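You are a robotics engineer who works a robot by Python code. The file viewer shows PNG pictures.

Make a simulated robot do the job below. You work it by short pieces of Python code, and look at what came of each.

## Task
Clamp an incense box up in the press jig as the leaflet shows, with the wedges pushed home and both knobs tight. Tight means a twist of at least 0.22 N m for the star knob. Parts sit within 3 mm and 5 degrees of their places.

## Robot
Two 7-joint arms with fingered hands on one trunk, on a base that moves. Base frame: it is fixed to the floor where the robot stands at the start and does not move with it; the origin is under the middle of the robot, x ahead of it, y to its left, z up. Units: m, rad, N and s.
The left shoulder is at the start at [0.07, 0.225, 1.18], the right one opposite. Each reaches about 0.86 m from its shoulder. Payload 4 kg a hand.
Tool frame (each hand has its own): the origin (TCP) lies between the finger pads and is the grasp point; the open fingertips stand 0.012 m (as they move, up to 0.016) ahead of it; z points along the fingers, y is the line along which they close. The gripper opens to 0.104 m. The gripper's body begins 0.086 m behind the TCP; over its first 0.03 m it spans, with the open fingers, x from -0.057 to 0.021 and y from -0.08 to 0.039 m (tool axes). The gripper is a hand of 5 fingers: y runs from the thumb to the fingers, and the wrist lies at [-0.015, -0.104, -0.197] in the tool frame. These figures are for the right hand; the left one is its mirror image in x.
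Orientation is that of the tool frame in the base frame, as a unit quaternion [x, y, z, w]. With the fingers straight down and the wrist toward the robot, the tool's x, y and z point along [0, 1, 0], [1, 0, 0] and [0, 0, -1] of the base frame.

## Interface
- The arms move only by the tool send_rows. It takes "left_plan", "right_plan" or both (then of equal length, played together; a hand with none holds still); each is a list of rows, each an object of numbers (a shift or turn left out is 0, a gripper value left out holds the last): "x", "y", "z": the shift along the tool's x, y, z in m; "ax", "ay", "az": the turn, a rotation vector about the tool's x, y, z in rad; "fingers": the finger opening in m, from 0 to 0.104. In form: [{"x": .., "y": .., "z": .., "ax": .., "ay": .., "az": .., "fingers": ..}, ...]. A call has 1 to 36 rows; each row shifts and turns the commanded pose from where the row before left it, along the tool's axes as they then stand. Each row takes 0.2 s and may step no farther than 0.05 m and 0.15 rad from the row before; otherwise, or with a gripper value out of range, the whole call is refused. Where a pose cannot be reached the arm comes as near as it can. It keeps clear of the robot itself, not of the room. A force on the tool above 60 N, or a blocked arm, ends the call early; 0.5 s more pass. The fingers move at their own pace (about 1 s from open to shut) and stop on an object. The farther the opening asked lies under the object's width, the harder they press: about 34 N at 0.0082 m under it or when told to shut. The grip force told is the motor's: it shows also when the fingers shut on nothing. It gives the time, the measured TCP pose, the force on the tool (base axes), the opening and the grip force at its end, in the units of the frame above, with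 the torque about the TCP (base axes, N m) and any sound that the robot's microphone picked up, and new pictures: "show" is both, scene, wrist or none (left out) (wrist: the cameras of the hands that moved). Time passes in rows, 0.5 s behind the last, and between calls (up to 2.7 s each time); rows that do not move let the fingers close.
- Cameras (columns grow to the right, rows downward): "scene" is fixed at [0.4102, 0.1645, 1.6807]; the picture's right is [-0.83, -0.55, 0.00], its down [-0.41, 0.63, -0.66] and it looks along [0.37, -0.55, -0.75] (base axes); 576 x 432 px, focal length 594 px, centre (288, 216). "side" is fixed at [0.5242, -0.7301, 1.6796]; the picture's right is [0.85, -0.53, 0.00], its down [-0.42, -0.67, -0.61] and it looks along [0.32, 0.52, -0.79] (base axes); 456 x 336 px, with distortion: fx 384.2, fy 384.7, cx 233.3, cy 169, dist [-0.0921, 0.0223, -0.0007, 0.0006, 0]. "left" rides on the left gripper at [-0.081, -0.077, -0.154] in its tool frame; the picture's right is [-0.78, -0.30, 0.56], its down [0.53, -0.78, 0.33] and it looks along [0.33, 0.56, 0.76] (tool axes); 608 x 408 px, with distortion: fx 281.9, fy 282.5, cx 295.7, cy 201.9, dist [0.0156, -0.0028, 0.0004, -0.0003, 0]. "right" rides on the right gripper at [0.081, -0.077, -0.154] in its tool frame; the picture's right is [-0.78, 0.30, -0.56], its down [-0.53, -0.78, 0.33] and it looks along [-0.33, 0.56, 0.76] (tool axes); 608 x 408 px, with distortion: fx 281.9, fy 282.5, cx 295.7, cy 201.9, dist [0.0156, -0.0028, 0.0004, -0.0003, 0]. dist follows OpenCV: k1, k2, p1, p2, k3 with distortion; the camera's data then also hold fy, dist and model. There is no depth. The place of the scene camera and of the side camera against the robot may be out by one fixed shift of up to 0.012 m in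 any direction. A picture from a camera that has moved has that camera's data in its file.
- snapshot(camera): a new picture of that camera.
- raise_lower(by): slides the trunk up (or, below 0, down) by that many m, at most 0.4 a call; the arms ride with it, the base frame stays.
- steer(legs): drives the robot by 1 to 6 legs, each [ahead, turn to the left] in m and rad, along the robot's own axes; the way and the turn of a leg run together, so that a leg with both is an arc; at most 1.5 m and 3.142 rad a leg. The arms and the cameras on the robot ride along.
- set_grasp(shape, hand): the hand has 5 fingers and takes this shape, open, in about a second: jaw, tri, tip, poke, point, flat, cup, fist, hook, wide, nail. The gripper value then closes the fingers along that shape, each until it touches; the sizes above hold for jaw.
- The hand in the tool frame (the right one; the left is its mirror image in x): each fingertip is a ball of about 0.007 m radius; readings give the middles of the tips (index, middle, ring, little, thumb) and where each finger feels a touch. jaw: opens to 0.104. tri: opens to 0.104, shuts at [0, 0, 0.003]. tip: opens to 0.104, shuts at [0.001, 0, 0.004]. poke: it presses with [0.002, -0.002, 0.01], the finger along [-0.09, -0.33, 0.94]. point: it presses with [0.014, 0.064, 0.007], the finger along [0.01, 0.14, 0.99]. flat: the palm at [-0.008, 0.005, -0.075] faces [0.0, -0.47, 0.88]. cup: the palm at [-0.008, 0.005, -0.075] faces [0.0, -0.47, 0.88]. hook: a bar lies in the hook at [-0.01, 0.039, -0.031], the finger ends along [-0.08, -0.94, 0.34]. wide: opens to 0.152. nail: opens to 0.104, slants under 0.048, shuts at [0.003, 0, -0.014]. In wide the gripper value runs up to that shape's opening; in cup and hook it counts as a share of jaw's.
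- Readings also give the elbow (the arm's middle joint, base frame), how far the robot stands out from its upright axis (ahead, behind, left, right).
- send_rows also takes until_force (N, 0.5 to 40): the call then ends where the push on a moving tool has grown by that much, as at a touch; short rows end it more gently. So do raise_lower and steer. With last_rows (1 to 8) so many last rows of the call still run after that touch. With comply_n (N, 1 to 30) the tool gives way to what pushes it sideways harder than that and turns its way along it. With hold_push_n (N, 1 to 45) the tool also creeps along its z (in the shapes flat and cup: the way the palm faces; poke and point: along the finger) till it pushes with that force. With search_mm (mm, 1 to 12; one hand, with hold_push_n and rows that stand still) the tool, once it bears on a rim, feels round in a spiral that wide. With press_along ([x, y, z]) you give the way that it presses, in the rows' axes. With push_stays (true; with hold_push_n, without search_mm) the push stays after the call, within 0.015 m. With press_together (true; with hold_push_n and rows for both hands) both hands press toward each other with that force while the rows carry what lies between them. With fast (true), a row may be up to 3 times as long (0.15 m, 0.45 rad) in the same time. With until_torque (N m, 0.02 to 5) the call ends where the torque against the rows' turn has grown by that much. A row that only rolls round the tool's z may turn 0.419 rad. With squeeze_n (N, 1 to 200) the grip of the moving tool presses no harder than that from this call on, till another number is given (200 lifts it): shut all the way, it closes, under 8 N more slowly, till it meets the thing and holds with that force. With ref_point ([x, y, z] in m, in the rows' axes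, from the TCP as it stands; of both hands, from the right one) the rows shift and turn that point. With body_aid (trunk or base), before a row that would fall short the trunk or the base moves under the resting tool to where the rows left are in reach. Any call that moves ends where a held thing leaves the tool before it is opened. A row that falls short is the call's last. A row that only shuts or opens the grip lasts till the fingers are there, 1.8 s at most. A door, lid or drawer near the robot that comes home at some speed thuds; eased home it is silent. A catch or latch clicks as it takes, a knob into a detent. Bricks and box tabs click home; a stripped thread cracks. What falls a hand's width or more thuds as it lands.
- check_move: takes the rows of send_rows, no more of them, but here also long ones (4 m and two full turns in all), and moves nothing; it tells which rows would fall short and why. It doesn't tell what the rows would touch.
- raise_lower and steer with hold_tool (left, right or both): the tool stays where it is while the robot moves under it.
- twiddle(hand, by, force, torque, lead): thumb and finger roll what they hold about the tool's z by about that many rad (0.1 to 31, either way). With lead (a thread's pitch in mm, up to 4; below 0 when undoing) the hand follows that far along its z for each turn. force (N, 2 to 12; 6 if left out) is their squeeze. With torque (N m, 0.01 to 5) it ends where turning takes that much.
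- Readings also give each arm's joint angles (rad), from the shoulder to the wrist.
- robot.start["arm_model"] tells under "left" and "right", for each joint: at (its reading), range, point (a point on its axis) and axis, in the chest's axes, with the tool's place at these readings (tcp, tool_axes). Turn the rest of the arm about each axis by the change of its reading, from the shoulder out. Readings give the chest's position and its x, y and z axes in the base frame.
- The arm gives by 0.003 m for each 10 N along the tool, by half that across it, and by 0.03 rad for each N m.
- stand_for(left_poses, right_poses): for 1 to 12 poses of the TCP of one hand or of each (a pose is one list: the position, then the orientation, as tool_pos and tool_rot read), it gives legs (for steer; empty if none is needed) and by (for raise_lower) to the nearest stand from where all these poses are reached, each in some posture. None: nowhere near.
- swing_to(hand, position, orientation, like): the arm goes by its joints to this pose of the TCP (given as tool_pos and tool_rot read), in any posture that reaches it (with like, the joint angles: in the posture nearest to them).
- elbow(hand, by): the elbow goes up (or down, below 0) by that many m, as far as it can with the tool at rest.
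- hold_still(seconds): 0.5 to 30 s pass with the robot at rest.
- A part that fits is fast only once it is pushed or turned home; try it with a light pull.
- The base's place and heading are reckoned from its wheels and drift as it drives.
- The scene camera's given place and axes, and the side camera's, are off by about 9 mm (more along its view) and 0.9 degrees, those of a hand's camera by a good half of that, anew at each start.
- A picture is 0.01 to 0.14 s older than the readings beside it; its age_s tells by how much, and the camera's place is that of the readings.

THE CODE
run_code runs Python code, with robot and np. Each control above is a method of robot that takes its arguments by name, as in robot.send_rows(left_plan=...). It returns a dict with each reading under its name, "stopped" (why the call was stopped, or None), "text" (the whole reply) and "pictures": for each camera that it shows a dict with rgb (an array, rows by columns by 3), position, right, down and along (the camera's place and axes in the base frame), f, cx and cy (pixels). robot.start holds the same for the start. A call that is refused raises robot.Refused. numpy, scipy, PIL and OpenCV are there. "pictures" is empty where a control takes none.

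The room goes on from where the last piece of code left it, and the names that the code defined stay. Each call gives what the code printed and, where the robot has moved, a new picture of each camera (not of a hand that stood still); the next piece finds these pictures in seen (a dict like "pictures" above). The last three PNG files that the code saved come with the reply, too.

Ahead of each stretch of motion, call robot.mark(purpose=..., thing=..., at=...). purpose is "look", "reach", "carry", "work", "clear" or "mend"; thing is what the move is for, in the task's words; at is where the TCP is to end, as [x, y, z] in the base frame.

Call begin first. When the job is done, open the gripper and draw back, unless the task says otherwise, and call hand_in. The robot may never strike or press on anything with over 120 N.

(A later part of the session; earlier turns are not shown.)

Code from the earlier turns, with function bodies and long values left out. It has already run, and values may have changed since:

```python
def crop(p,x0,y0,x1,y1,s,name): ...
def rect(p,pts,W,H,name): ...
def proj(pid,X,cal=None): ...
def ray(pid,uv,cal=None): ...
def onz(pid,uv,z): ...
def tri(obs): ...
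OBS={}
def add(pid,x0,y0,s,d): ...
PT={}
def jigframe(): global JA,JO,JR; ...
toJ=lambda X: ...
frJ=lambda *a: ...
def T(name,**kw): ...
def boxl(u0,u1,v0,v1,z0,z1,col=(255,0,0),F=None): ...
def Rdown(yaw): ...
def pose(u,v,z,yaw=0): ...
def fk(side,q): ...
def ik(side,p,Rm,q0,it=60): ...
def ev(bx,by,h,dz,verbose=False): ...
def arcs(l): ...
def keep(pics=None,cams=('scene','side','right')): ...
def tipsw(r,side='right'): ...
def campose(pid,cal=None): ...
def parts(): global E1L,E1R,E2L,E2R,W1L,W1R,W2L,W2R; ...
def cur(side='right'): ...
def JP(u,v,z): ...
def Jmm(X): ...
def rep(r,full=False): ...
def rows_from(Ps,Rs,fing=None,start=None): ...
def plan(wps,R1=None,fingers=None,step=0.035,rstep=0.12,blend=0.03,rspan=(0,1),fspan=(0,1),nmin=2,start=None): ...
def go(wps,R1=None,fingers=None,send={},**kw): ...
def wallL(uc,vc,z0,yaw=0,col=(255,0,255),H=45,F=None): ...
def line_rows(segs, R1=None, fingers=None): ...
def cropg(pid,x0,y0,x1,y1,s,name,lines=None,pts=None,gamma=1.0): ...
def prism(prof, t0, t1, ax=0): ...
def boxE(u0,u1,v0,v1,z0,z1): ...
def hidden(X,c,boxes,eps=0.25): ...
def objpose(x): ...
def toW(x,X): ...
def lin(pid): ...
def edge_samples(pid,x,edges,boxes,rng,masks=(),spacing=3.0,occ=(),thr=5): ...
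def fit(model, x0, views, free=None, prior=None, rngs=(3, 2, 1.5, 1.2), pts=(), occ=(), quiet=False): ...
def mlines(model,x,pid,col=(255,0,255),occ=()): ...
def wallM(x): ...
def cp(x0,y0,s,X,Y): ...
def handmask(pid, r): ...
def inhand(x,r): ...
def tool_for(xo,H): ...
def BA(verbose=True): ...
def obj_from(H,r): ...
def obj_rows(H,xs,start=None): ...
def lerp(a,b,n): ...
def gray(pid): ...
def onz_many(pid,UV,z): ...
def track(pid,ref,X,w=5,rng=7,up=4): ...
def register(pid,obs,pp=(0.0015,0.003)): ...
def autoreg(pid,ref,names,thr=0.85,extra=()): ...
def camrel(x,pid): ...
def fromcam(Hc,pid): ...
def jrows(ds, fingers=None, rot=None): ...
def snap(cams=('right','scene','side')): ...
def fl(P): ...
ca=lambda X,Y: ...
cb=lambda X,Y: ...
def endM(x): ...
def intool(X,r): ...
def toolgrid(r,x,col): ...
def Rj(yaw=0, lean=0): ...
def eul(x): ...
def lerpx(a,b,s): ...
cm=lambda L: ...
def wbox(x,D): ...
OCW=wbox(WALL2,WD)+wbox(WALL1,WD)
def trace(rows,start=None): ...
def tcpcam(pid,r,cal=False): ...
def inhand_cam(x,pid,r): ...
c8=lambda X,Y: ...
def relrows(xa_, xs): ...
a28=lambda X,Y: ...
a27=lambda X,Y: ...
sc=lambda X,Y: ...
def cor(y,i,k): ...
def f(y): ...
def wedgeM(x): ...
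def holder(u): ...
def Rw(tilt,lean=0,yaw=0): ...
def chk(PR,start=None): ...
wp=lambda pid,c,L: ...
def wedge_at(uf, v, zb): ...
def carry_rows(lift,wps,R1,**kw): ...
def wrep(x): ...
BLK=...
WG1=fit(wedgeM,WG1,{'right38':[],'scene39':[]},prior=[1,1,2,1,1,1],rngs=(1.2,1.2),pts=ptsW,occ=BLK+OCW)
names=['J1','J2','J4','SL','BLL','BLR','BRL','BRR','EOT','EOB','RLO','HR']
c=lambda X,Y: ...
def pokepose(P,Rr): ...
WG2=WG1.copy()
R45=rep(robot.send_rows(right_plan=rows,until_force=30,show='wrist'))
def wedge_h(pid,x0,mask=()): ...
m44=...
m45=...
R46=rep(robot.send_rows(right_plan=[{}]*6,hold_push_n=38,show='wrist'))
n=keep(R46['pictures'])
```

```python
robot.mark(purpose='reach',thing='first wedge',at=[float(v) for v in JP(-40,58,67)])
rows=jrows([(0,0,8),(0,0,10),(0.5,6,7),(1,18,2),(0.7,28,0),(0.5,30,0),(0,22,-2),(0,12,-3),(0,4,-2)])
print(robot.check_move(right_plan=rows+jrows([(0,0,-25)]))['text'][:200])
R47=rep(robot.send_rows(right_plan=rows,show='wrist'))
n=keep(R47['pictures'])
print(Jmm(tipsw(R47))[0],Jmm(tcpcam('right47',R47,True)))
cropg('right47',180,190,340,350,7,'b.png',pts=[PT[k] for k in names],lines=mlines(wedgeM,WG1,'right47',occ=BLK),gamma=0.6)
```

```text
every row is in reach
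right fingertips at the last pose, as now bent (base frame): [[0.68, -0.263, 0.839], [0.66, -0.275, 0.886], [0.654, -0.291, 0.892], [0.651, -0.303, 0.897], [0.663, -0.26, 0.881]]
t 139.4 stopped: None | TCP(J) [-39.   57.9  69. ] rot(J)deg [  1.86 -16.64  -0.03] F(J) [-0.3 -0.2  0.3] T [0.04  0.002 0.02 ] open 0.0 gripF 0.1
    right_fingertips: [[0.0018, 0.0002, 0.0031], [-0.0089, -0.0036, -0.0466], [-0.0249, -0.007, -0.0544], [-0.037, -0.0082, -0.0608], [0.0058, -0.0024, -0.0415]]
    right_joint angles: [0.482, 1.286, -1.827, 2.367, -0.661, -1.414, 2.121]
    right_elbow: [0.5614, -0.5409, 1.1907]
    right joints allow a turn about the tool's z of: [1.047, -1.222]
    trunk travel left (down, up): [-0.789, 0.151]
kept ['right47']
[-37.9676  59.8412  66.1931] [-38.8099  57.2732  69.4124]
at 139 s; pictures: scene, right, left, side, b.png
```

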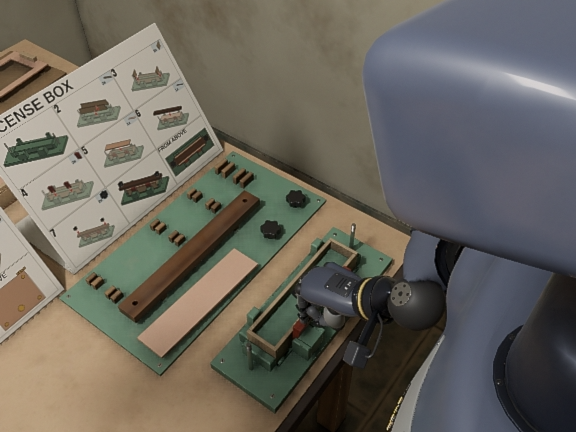

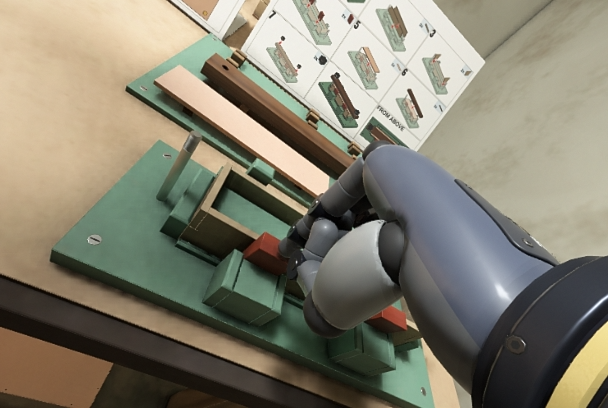

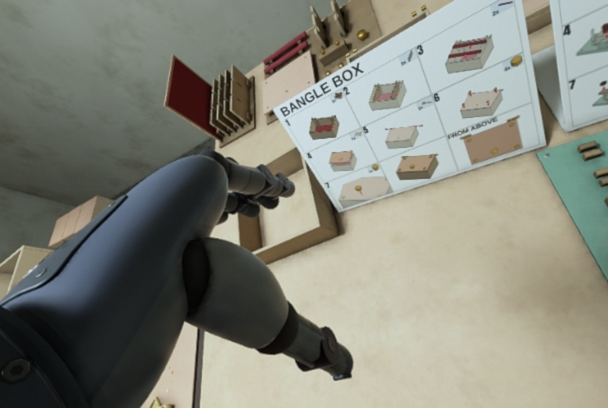

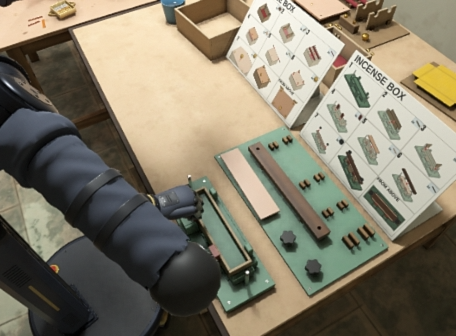

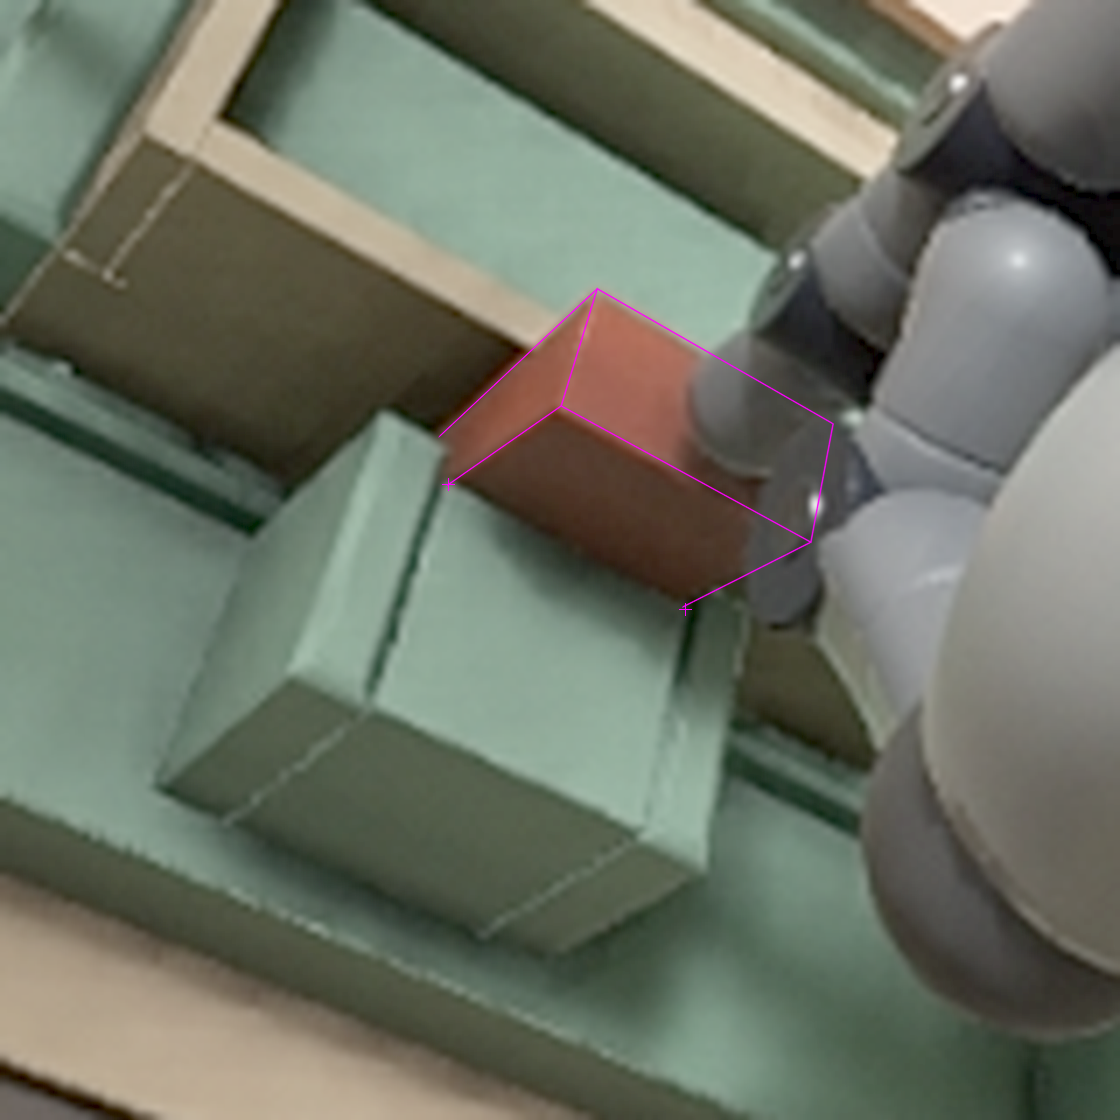

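```python
robot.mark(purpose='work',thing='first wedge',at=[float(v) for v in JP(-37,58,65.5)])
R48=rep(robot.send_rows(right_plan=jrows([(2.5,0.5,0),(0.7,0,0)])+[{}]*6,hold_push_n=38,show='wrist'))
n=keep(R48['pictures'])
autoreg('right48','right38',['J2','J1','BLL','BRL','SL','EOT','EOB','RLO','J4','HL'],thr=0.8)
wedge_h('right48',WG1,m45)
print(Jmm(tipsw(R48))[0],Jmm(tcpcam('right48',R48,True)))
cropg('right48',180,190,340,350,7,'b.png',pts=[PT[k] for k in names],lines=mlines(wedgeM,WG1,'right48',occ=BLK),gamma=0.6)
```

```text
t 141.2 stopped: None | TCP(J) [-38.5  57.8  64. ] rot(J)deg [  2.54 -17.93  -0.19] F(J) [-4.3 -6.4 37.4] T [ 0.157 -0.184 -0.03 ] open 0.0 gripF 0.1
    right_mean force: [-4.5, -5.74, 34.92]
    right_fingertips: [[0.0019, -0.0014, 0.0009], [-0.0089, -0.0036, -0.0466], [-0.0249, -0.007, -0.0544], [-0.037, -0.0082, -0.0608], [0.0061, -0.0036, -0.0411]]
    right_touch: [[0.0054, 0.0033, 0.0103], -, -, -, -]
    right_joint angles: [0.466, 1.272, -1.82, 2.334, -0.691, -1.41, 2.149]
    right_elbow: [0.5611, -0.5348, 1.1863]
    right joints allow a turn about the tool's z of: [1.222, -1.396]
    trunk travel left (down, up): [-0.789, 0.151]
kept ['right48']
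[('J2', 0.89), ('J1', 0.84), ('BLL', 0.94), ('BRL', 0.82), ('EOT', 0.91), ('EOB', 0.9), ('RLO', 0.82), ('J4', 0.92)]
reg right48 shift(J,mm) [ 1.1 -0.4  0.6] rot mrad [-0.9  1.7 -0.7] res [0.4 0.  0.8 8.1 2.3 0.4 0.9 0.6]
fit [-35.99  60.8   56.49  -0.2   -4.18   0.29] 
   sd [0.12 0.13] {'right48': 26} med res px 0.12
[-39.5935  59.7143  62.8443] [-37.8392  57.836   64.7093]
at 141 s; pictures: scene, right, left, side, b.png
```

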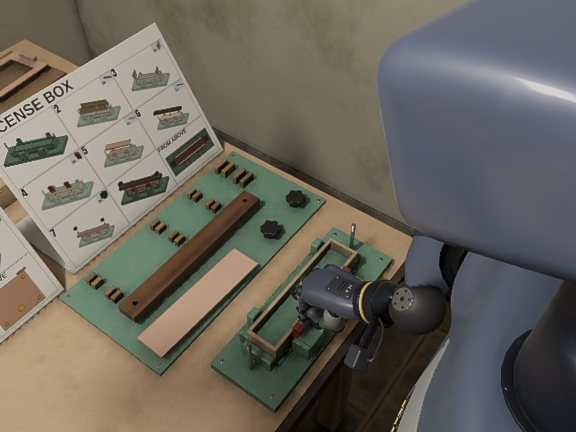

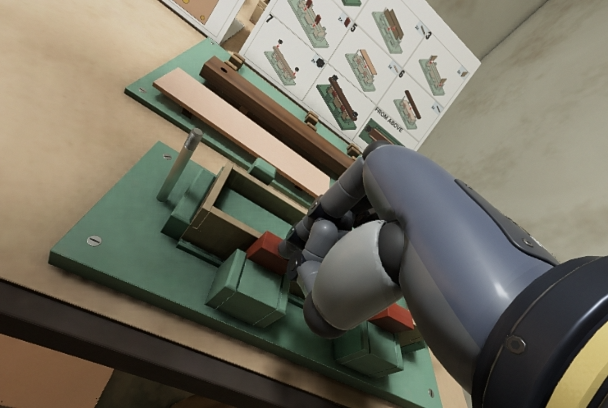

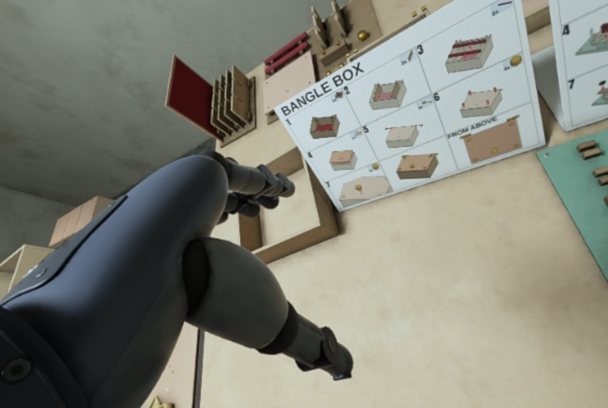

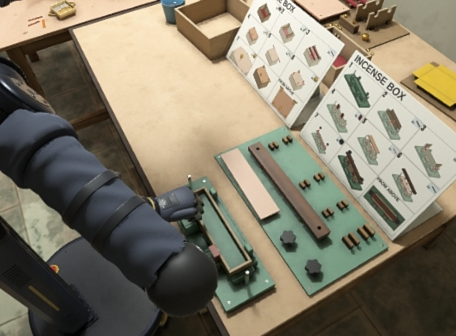

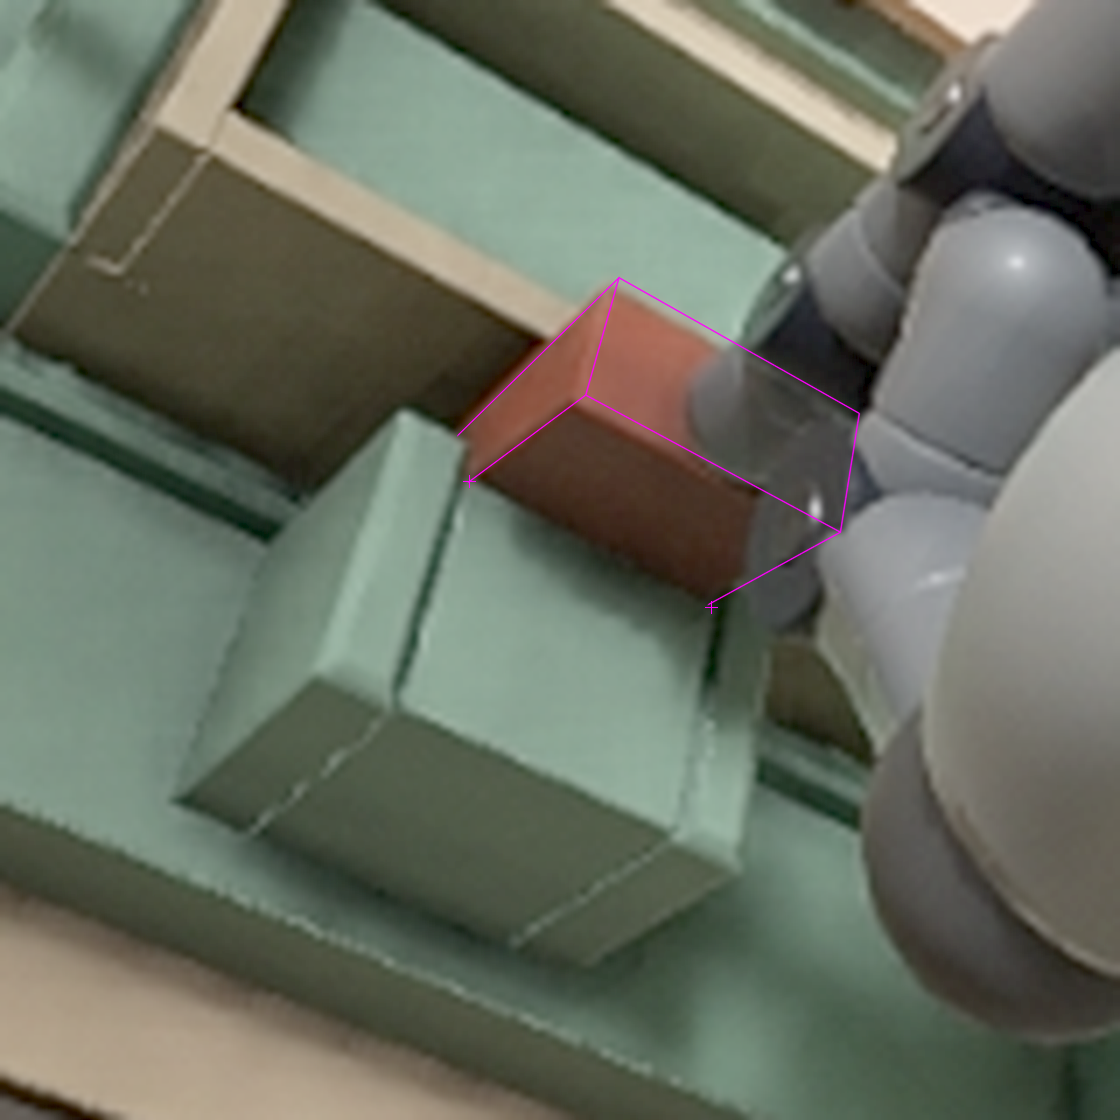

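```python
PD=[57.6,239.2,4.0]
def boxM(x,D):
    a,b,c_=x[6:9] if len(x)>6 else D
    pr=[(-b/2,-c_),(b/2,-c_),(b/2,0),(-b/2,0)]
    return prism(pr,-a/2,a/2),[(-a/2,a/2,-b/2,b/2,-c_,0)]
panelM=lambda x: boxM(x,PD)
BD=[40,340,14.]
barM=lambda x: boxM(x,BD)
autoreg('right47','right48',['J2','J1','BLL','SL','EOT','EOB','RLO','J4','HL'],thr=0.8)
xp0=np.r_[150.5,100,6.6,0,0,-2.2]
XP=fit(panelM,xp0,{'scene45':[],'side45':[]},prior=[3,3,1,.3,1,2],rngs=(3,2,1.5,1.2))
XP=fit(panelM,np.r_[XP,PD],{'scene45':[],'side45':[],'right44':[],'right45':[]},prior=[3,3,1,.3,1,2,1,1,1],rngs=(2,1.5,1.2),occ=[(31,45,81,99,0,56)])
cropg('right44',20,0,280,180,5,'a.png',lines=mlines(panelM,XP,'right44'),gamma=0.8)
cropg('scene45',125,235,275,370,8,'b.png',lines=mlines(panelM,XP,'scene45'),gamma=0.8)
```

```text
[('J2', 0.97), ('J1', 0.88), ('BLL', 0.97), ('SL', 0.84), ('EOT', 0.99), ('EOB', 1.0), ('RLO', 0.96), ('J4', 0.91), ('HL', 0.98)]
reg right47 shift(J,mm) [-0.1  0.7 -0.2] rot mrad [-0.6  2.4 -1.2] res [0.2 0.3 0.3 6.6 0.3 0.2 0.1 0.  0.1]
fit [151.19  99.97   7.    -0.15  -0.86  -2.09] 
   sd [0.22 0.21 0.41 0.18 0.36 0.12] {'scene45': 151, 'side45': 89} med res px 0.21
fit [150.71  99.9    7.7   -0.08  -0.53  -2.06  57.8  239.45   5.03] 
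   sd [0.12 0.12 0.09 0.07 0.17 0.09 0.23 0.22 0.06] {'scene45': 120, 'side45': 89, 'right44': 268, 'right45': 232} med res px 0.07
at 141 s; pictures: a.png, b.png
```

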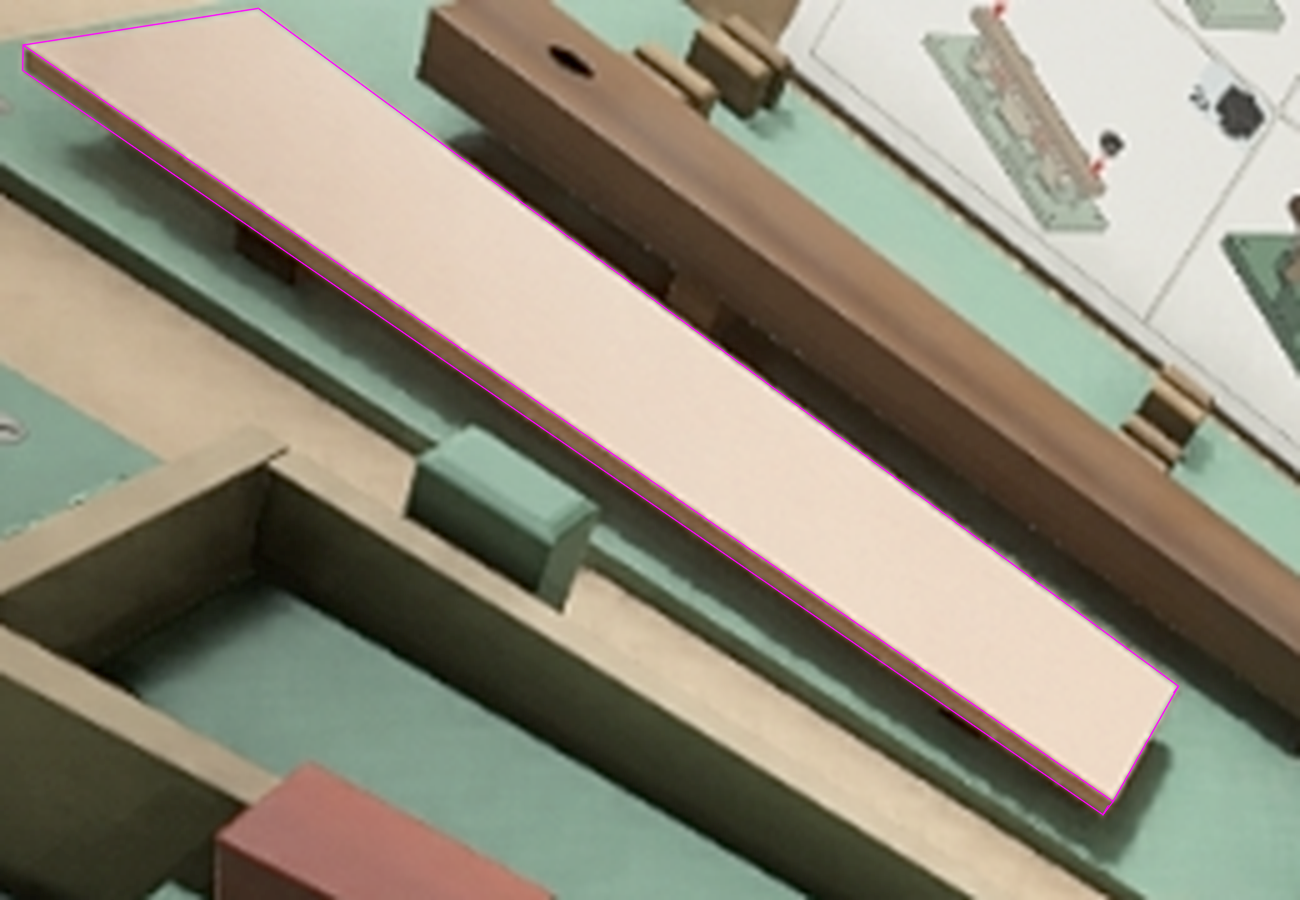

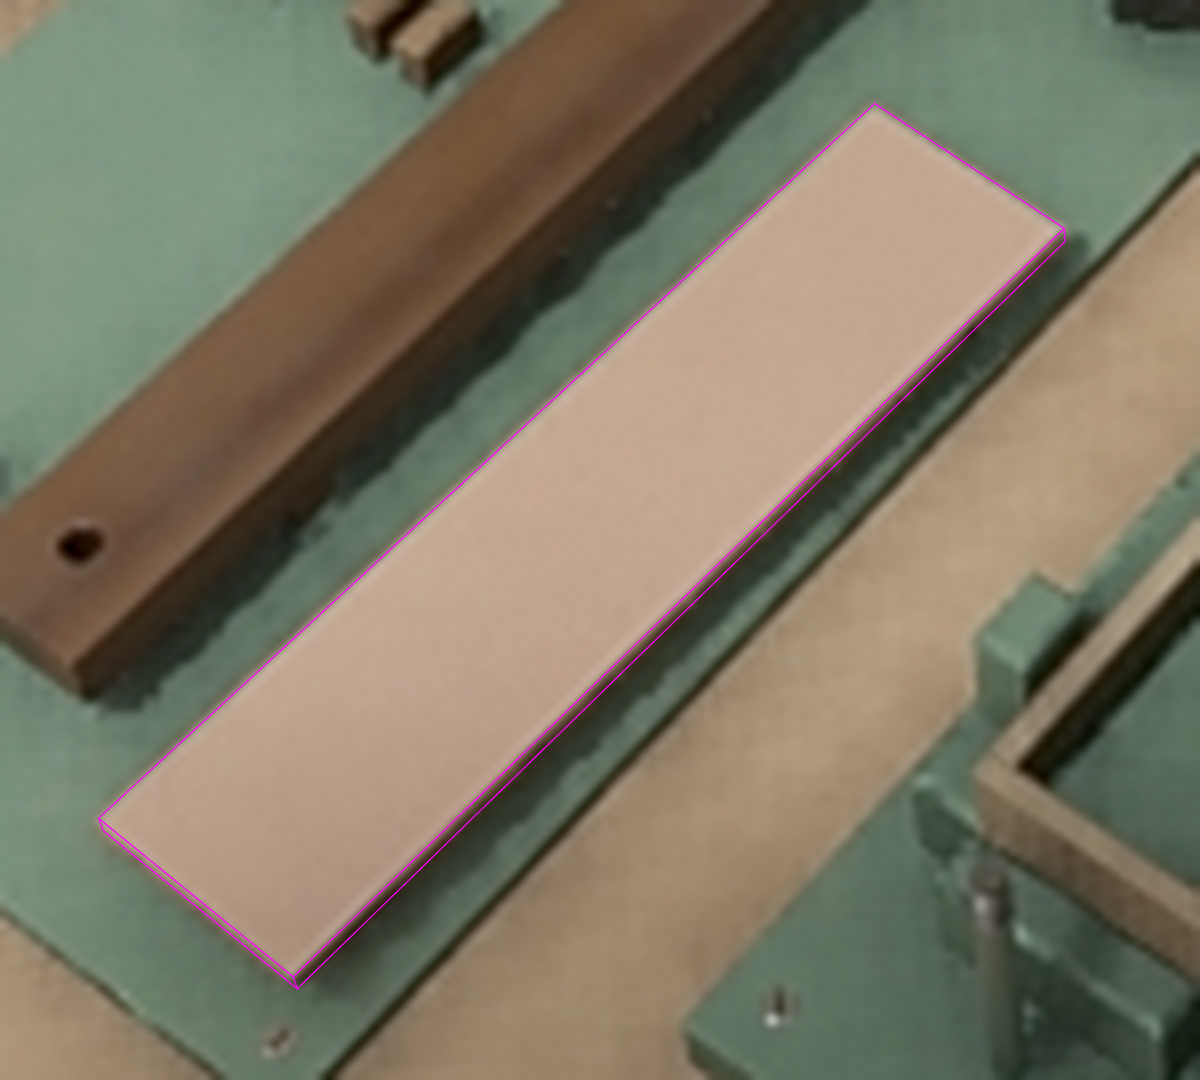

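```python
PD=[57.7,239.4,4.8]
XP=np.r_[150.9,99.9,7.3,0,0,-2.07]
Rg=Rw(1,0,-2.07); Ph=JP(150.9,99.9,42)
p,R=cur(); st=(p+JR@np.array([1,1.5,-11.5])/1000,Rw(16.6,-1.9))   # commanded pose lies deeper while it presses
rows0=rows_from([st[0]+[0,0,0.008],st[0]+[0,0,0.02],st[0]+[0,0,0.032]],[st[1]]*3,None,st)
st2=(st[0]+[0,0,0.032],st[1])
rows=plan([JP(-20,64,95),JP(90,90,92),Ph],Rg,start=st2,step=0.035,blend=0.04,rspan=(0.05,0.9))
print(len(rows))
tail=rows_from([JP(150.9,99.9,8),JP(150.9,99.9,75),JP(0,0,80),JP(0,0,50)],[Rg,Rg,Rw(1,0,0),Rw(1,0,0)],None,(Ph,Rg))
print(robot.check_move(right_plan=rows0+rows+tail)['text'][:300])
robot.mark(purpose='clear',thing='first wedge',at=[float(v) for v in st2[0]])
r=rep(robot.send_rows(right_plan=rows0))
robot.mark(purpose='reach',thing='panel',at=[float(v) for v in JP(150.9,99.9,8)])
r=go([JP(-20,64,95),JP(90,90,92),Ph],Rg,step=0.035,blend=0.04,rspan=(0.05,0.9))
R49=rep(robot.set_grasp(shape='tri',hand='right'))
```

```text
9
every row is in reach
right fingertips at the last pose, as now bent (base frame): [[0.715, -0.324, 0.842], [0.711, -0.335, 0.891], [0.707, -0.351, 0.898], [0.706, -0.363, 0.904], [0.712, -0.32, 0.885]]
t 142.4 stopped: None | TCP(J) [-36.6  56.9  79.2] rot(J)deg [  2.02 -16.47   0.14] F(J) [0.1 0.5 0.1] T [-0.019 -0.021  0.04 ] open 0.0 gripF 0.0
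    right_fingertips: [[0.0023, 0.0012, 0.0032], [-0.0089, -0.0036, -0.0466], [-0.0249, -0.007, -0.0544], [-0.037, -0.0082, -0.0608], [0.0066, -0.0033, -0.041]]
    right_joint angles: [0.476, 1.312, -1.799, 2.398, -0.646, -1.407, 2.1]
    right_elbow: [0.5559, -0.5411, 1.2015]
    right joints allow a turn about the tool's z of: [0.873, -1.222]
    trunk travel left (down, up): [-0.789, 0.151]
t 144.6 stopped: None | TCP(J) [151.8 101.2  41.6] rot(J)deg [-0.15 -0.81 -1.95] F(J) [-0.3  0.2  0.5] T [-0.001  0.03   0.03 ] open 0.0 gripF 0.0
    right_fingertips: [[0.0016, 0.0004, 0.0034], [-0.0089, -0.0036, -0.0466], [-0.0249, -0.007, -0.0544], [-0.037, -0.0082, -0.0608], [0.0066, -0.0033, -0.041]]
    right_joint angles: [0.873, 1.058, -1.557, 1.885, 0.281, -1.04, 1.614]
    right_elbow: [0.642, -0.4871, 1.1755]
    right joints allow a turn about the tool's z of: [2.094, -0.873]
    trunk travel left (down, up): [-0.789, 0.151]
t 145.5 stopped: None | TCP(J) [151.3 101.2  41.3] rot(J)deg [-0.14 -0.98 -2.11] F(J) [0.5 0.7 0.9] T [-0.03  -0.011  0.01 ] open 0.0961 gripF 0.1
    right_fingertips: [[0.0071, 0.0515, 0.004], [-0.0089, 0.0548, 0.004], [-0.0249, -0.007, -0.0544], [-0.037, -0.0082, -0.0608], [-0.0002, -0.0563, 0.0029]]
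    right_joint angles: [0.871, 1.058, -1.557, 1.887, 0.278, -1.04, 1.618]
    right_elbow: [0.6418, -0.4869, 1.1776]
    trunk travel left (down, up): [-0.789, 0.151]
at 146 s; pictures: scene, right, left, side
```

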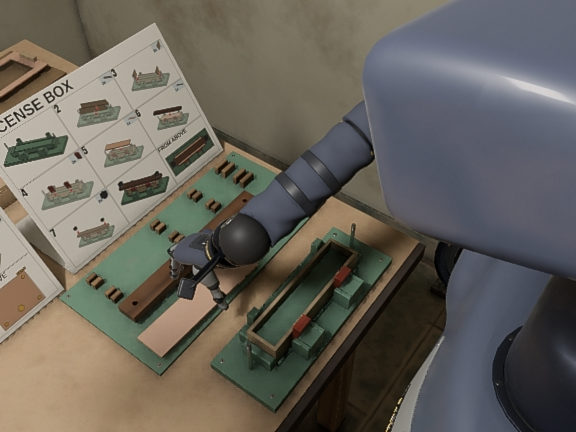

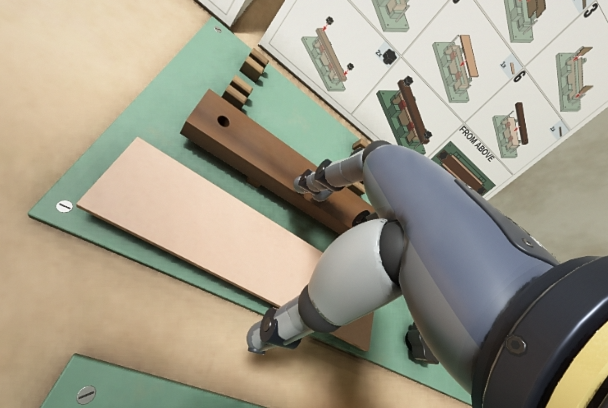

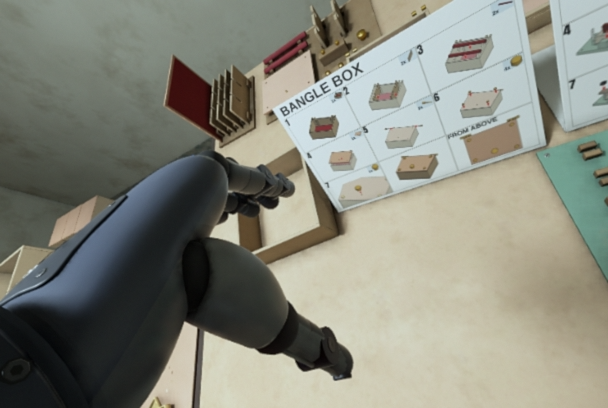

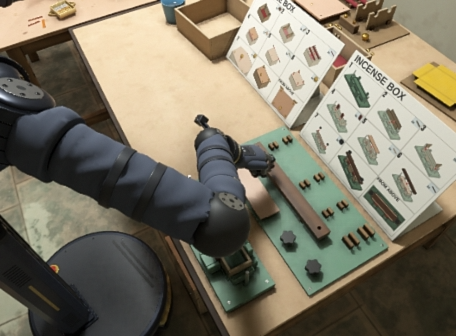

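```python
n=keep()
for k in ['T1','T2','J1','HL']: print(k,[p for p in OBS[k]], proj('right49',PT[k]))
cropg('right49',20,10,260,250,5,'a.png',pts=[PT[k] for k in ['T1','T2','HL']],lines=mlines(panelM,XP,'right49'),gamma=0.8)
cropg('right49',40,320,400,408,3.5,'b.png',pts=[PT[k] for k in ['J1']],lines=mlines(panelM,XP,'right49'),gamma=0.8)
cropg('scene49',225,215,385,385,7,'c.png',gamma=0.8)
```

```text
kept ['scene49', 'side49', 'right49']
T1 ['scene0', 'side0', 'left0', 'right1', 'right11'] [[218.1065  30.7138]]
T2 ['scene0', 'side0', 'right0', 'left0', 'right1'] [[ 66.0824 207.4146]]
J1 ['scene0', 'side0', 'left0', 'right1', 'right6', 'right14', 'right35'] [[ 87.8645 395.425 ]]
HL ['scene0', 'side0', 'right0', 'left0', 'right1', 'right11'] [[224.0823 121.8436]]
at 146 s; pictures: a.png, b.png, c.png
```

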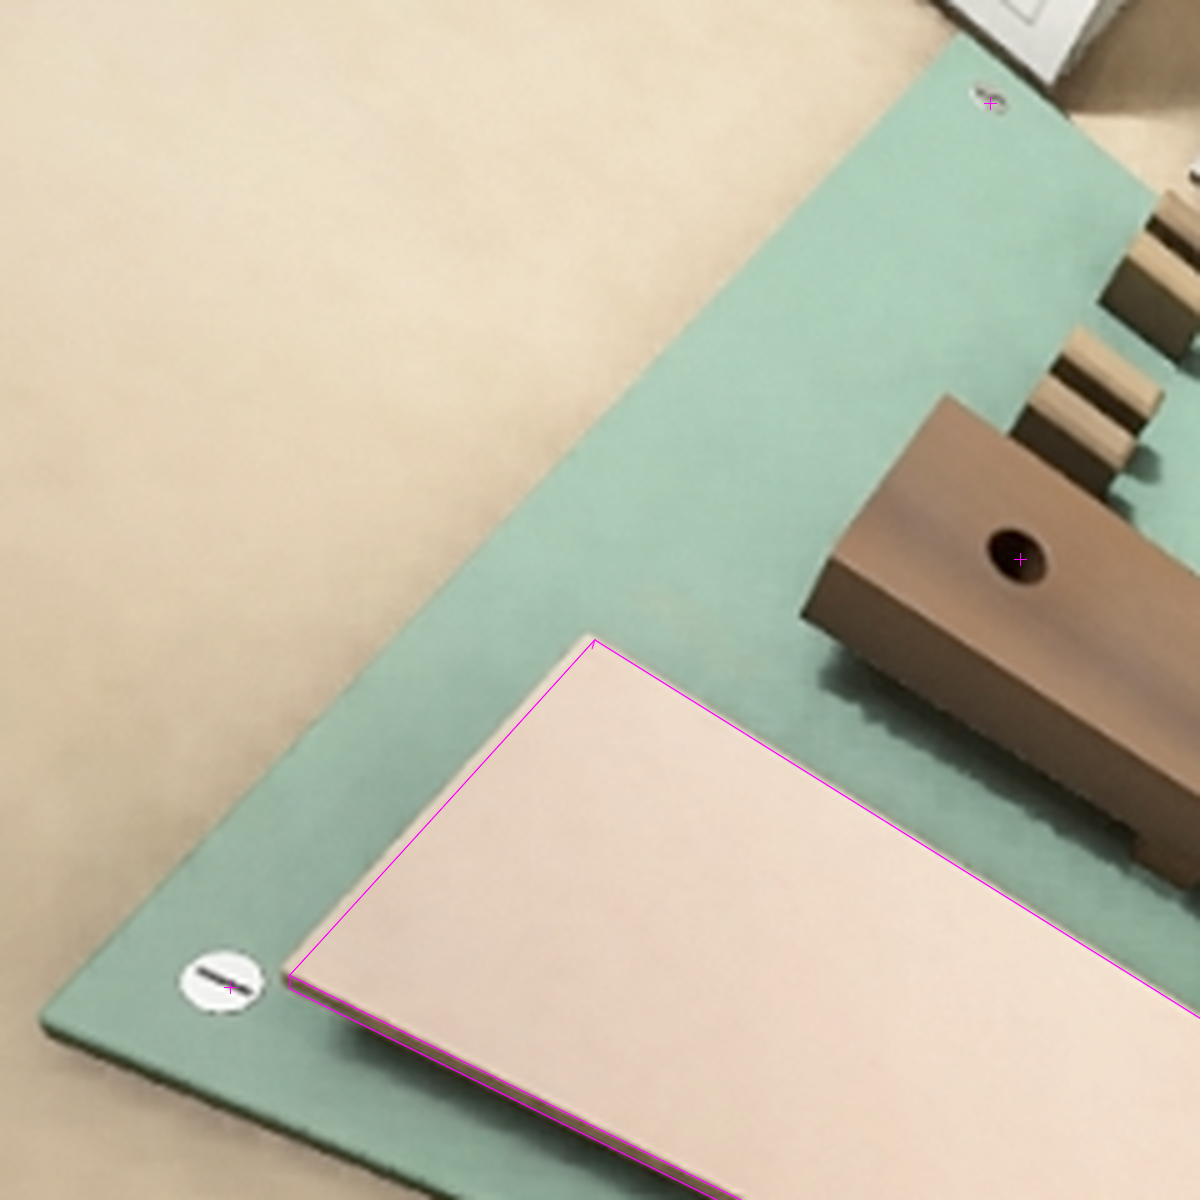

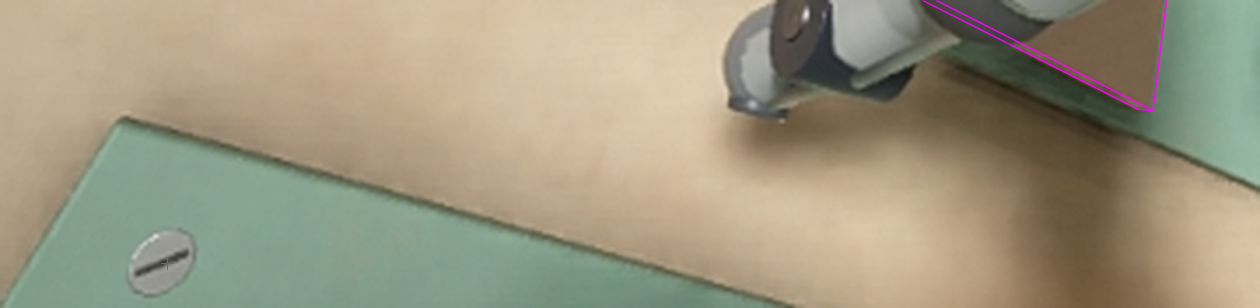

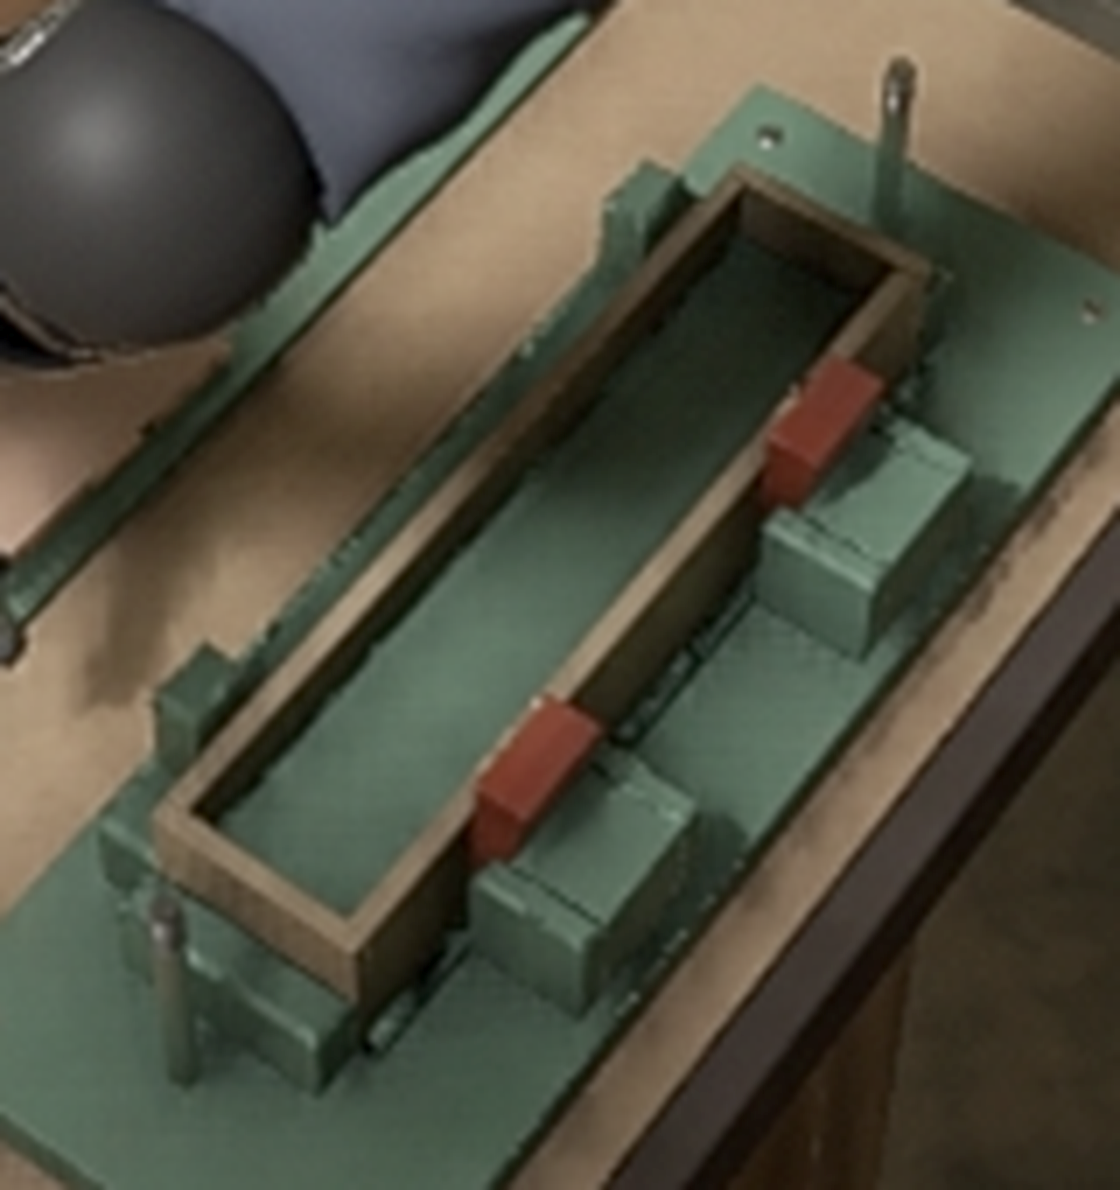

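```python
add('right49',20,10,5,{'T1':(988,98),'T2':(222,981),'HL':(1017,557)})
add('right49',40,320,3.5,{'J1':(162,262)})
BA(False)
HANDW=[[(290,160),(360,140),(400,135),(608,260),(608,408),(400,408),(395,310),(330,340),(300,345),(245,362),(243,320),(300,280),(320,240),(360,215),(300,200)]]
XP2=fit(panelM,XP,{'right49':HANDW,'scene45':[],'side45':[],'right44':[]},prior=[1,1,1,.3,1,1],rngs=(1.5,1.2),occ=[(31,45,81,99,0,56)])
tc=Jmm(tcpcam('right49',R49,True)); print(tc)
d=np.array([XP2[0]+0.4,XP2[1]+0.3,XP2[2]-2.4+3.5])-tc; print(d)
rows=jrows([d*[0.4,0.4,0.08],d*[0.4,0.4,0.17],d*[0.2,0.2,0.25],d*[0,0,0.25],d*[0,0,0.17],d*[0,0,0.08]],fingers=0.066)
R50=rep(robot.send_rows(right_plan=rows,squeeze_n=12))
print(np.round(Jmm(tipsw(R50)),1))
```

```text
JO [ 0.7168 -0.3234  0.7983] JA -2.1773924886679885 cost 109.76831444129937
fit [150.88 100.27   7.55  -0.16  -0.66  -2.11] 
   sd [0.04 0.04 0.05 0.04 0.06 0.03] {'right49': 260, 'scene45': 116, 'side45': 89, 'right44': 268} med res px 0.1
[151.2386  98.8753  42.4662]
[  0.0413   1.6948 -33.8159]
t 147.3 stopped: None | TCP(J) [151.  102.    7.9] rot(J)deg [-0.14 -0.98 -2.12] F(J) [-1.1  0.2 -0.4] T [-0.008 -0.04   0.01 ] open 0.067 gripF 0.1
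    right_fingertips: [[0.008, 0.0409, 0.0042], [-0.0089, 0.038, 0.0044], [-0.0249, -0.007, -0.0544], [-0.0359, -0.0082, -0.0614], [-0.0004, -0.0406, 0.0028]]
    right_touch: [-, [-0.0081, 0.06, -0.0116], -, -, -]
    right_joint angles: [0.834, 1.0, -1.59, 1.792, 0.213, -0.991, 1.674]
    right_elbow: [0.6483, -0.4733, 1.1627]
    right joints allow a turn about the tool's z of: [2.269, -6.109]
    trunk travel left (down, up): [-0.789, 0.151]
[[192.3 108.4   4.4]
 [188.7  91.6   4.2]
 [142.2  77.5  62.3]
 [140.5  66.6  69.3]
 [110.5 103.1   4.5]]
at 147 s; pictures: scene, right, side
```

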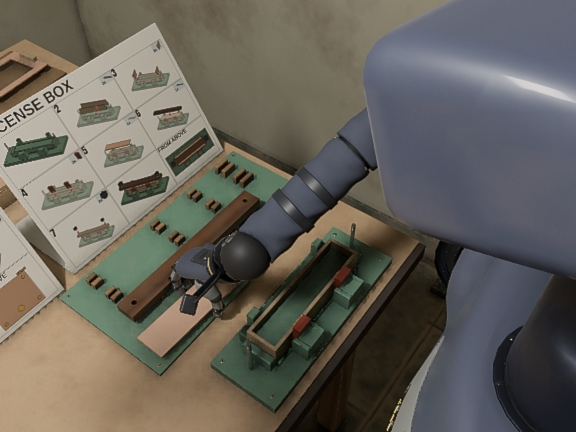

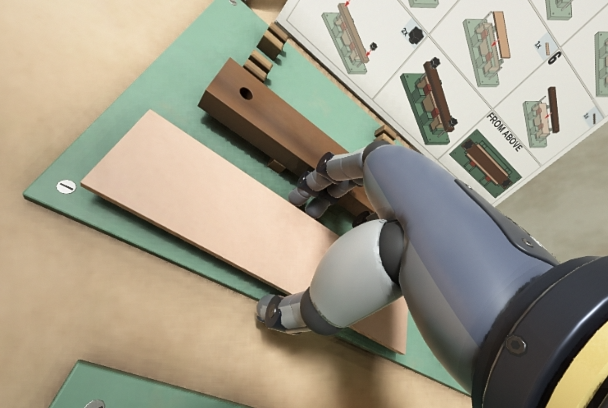

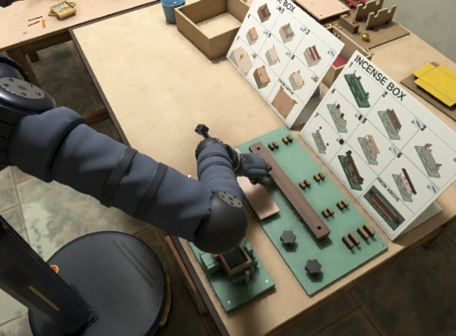

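```python
n=keep()
autoreg('right50','right49',['T1','T2','J1'],thr=0.8)
XB0=np.r_[227.6,30.4,20.2,0,0,-0.06]
XB0=fit(barM,np.r_[XB0,BD],{'scene45':[],'side45':[],'right44':[],'right39':[]},prior=[1,1,1,.3,1,1,1,1,1],rngs=(2,1.5,1.2),occ=[(121,181,-20,220,2,7.5),(31,45,81,99,0,56)])
cropg('right50',60,20,400,260,4,'a.png',lines=mlines(barM,XB0,'right50')+mlines(panelM,XP2,'right50'),pts=[PT['HL']],gamma=0.8)
cropg('scene50',100,180,280,370,6,'b.png',lines=mlines(barM,XB0,'scene50'),pts=[PT['HL'],PT['HR']],gamma=0.8)
```

```text
kept ['scene50', 'side50', 'right50']
[('T2', 0.98)]
reg right50 shift(J,mm) [0.4 0.3 0.2] rot mrad [ 0.3 -0.1  0.2] res [0.]
fit [227.81  30.01  19.99  -0.07  -0.31   0.01  39.83 339.05  17.51] 
   sd [0.07 0.2  0.07 0.04 0.13 0.03 0.05 0.39 0.13] {'scene45': 160, 'side45': 99, 'right44': 251, 'right39': 156} med res px 0.07
at 147 s; pictures: a.png, b.png
```

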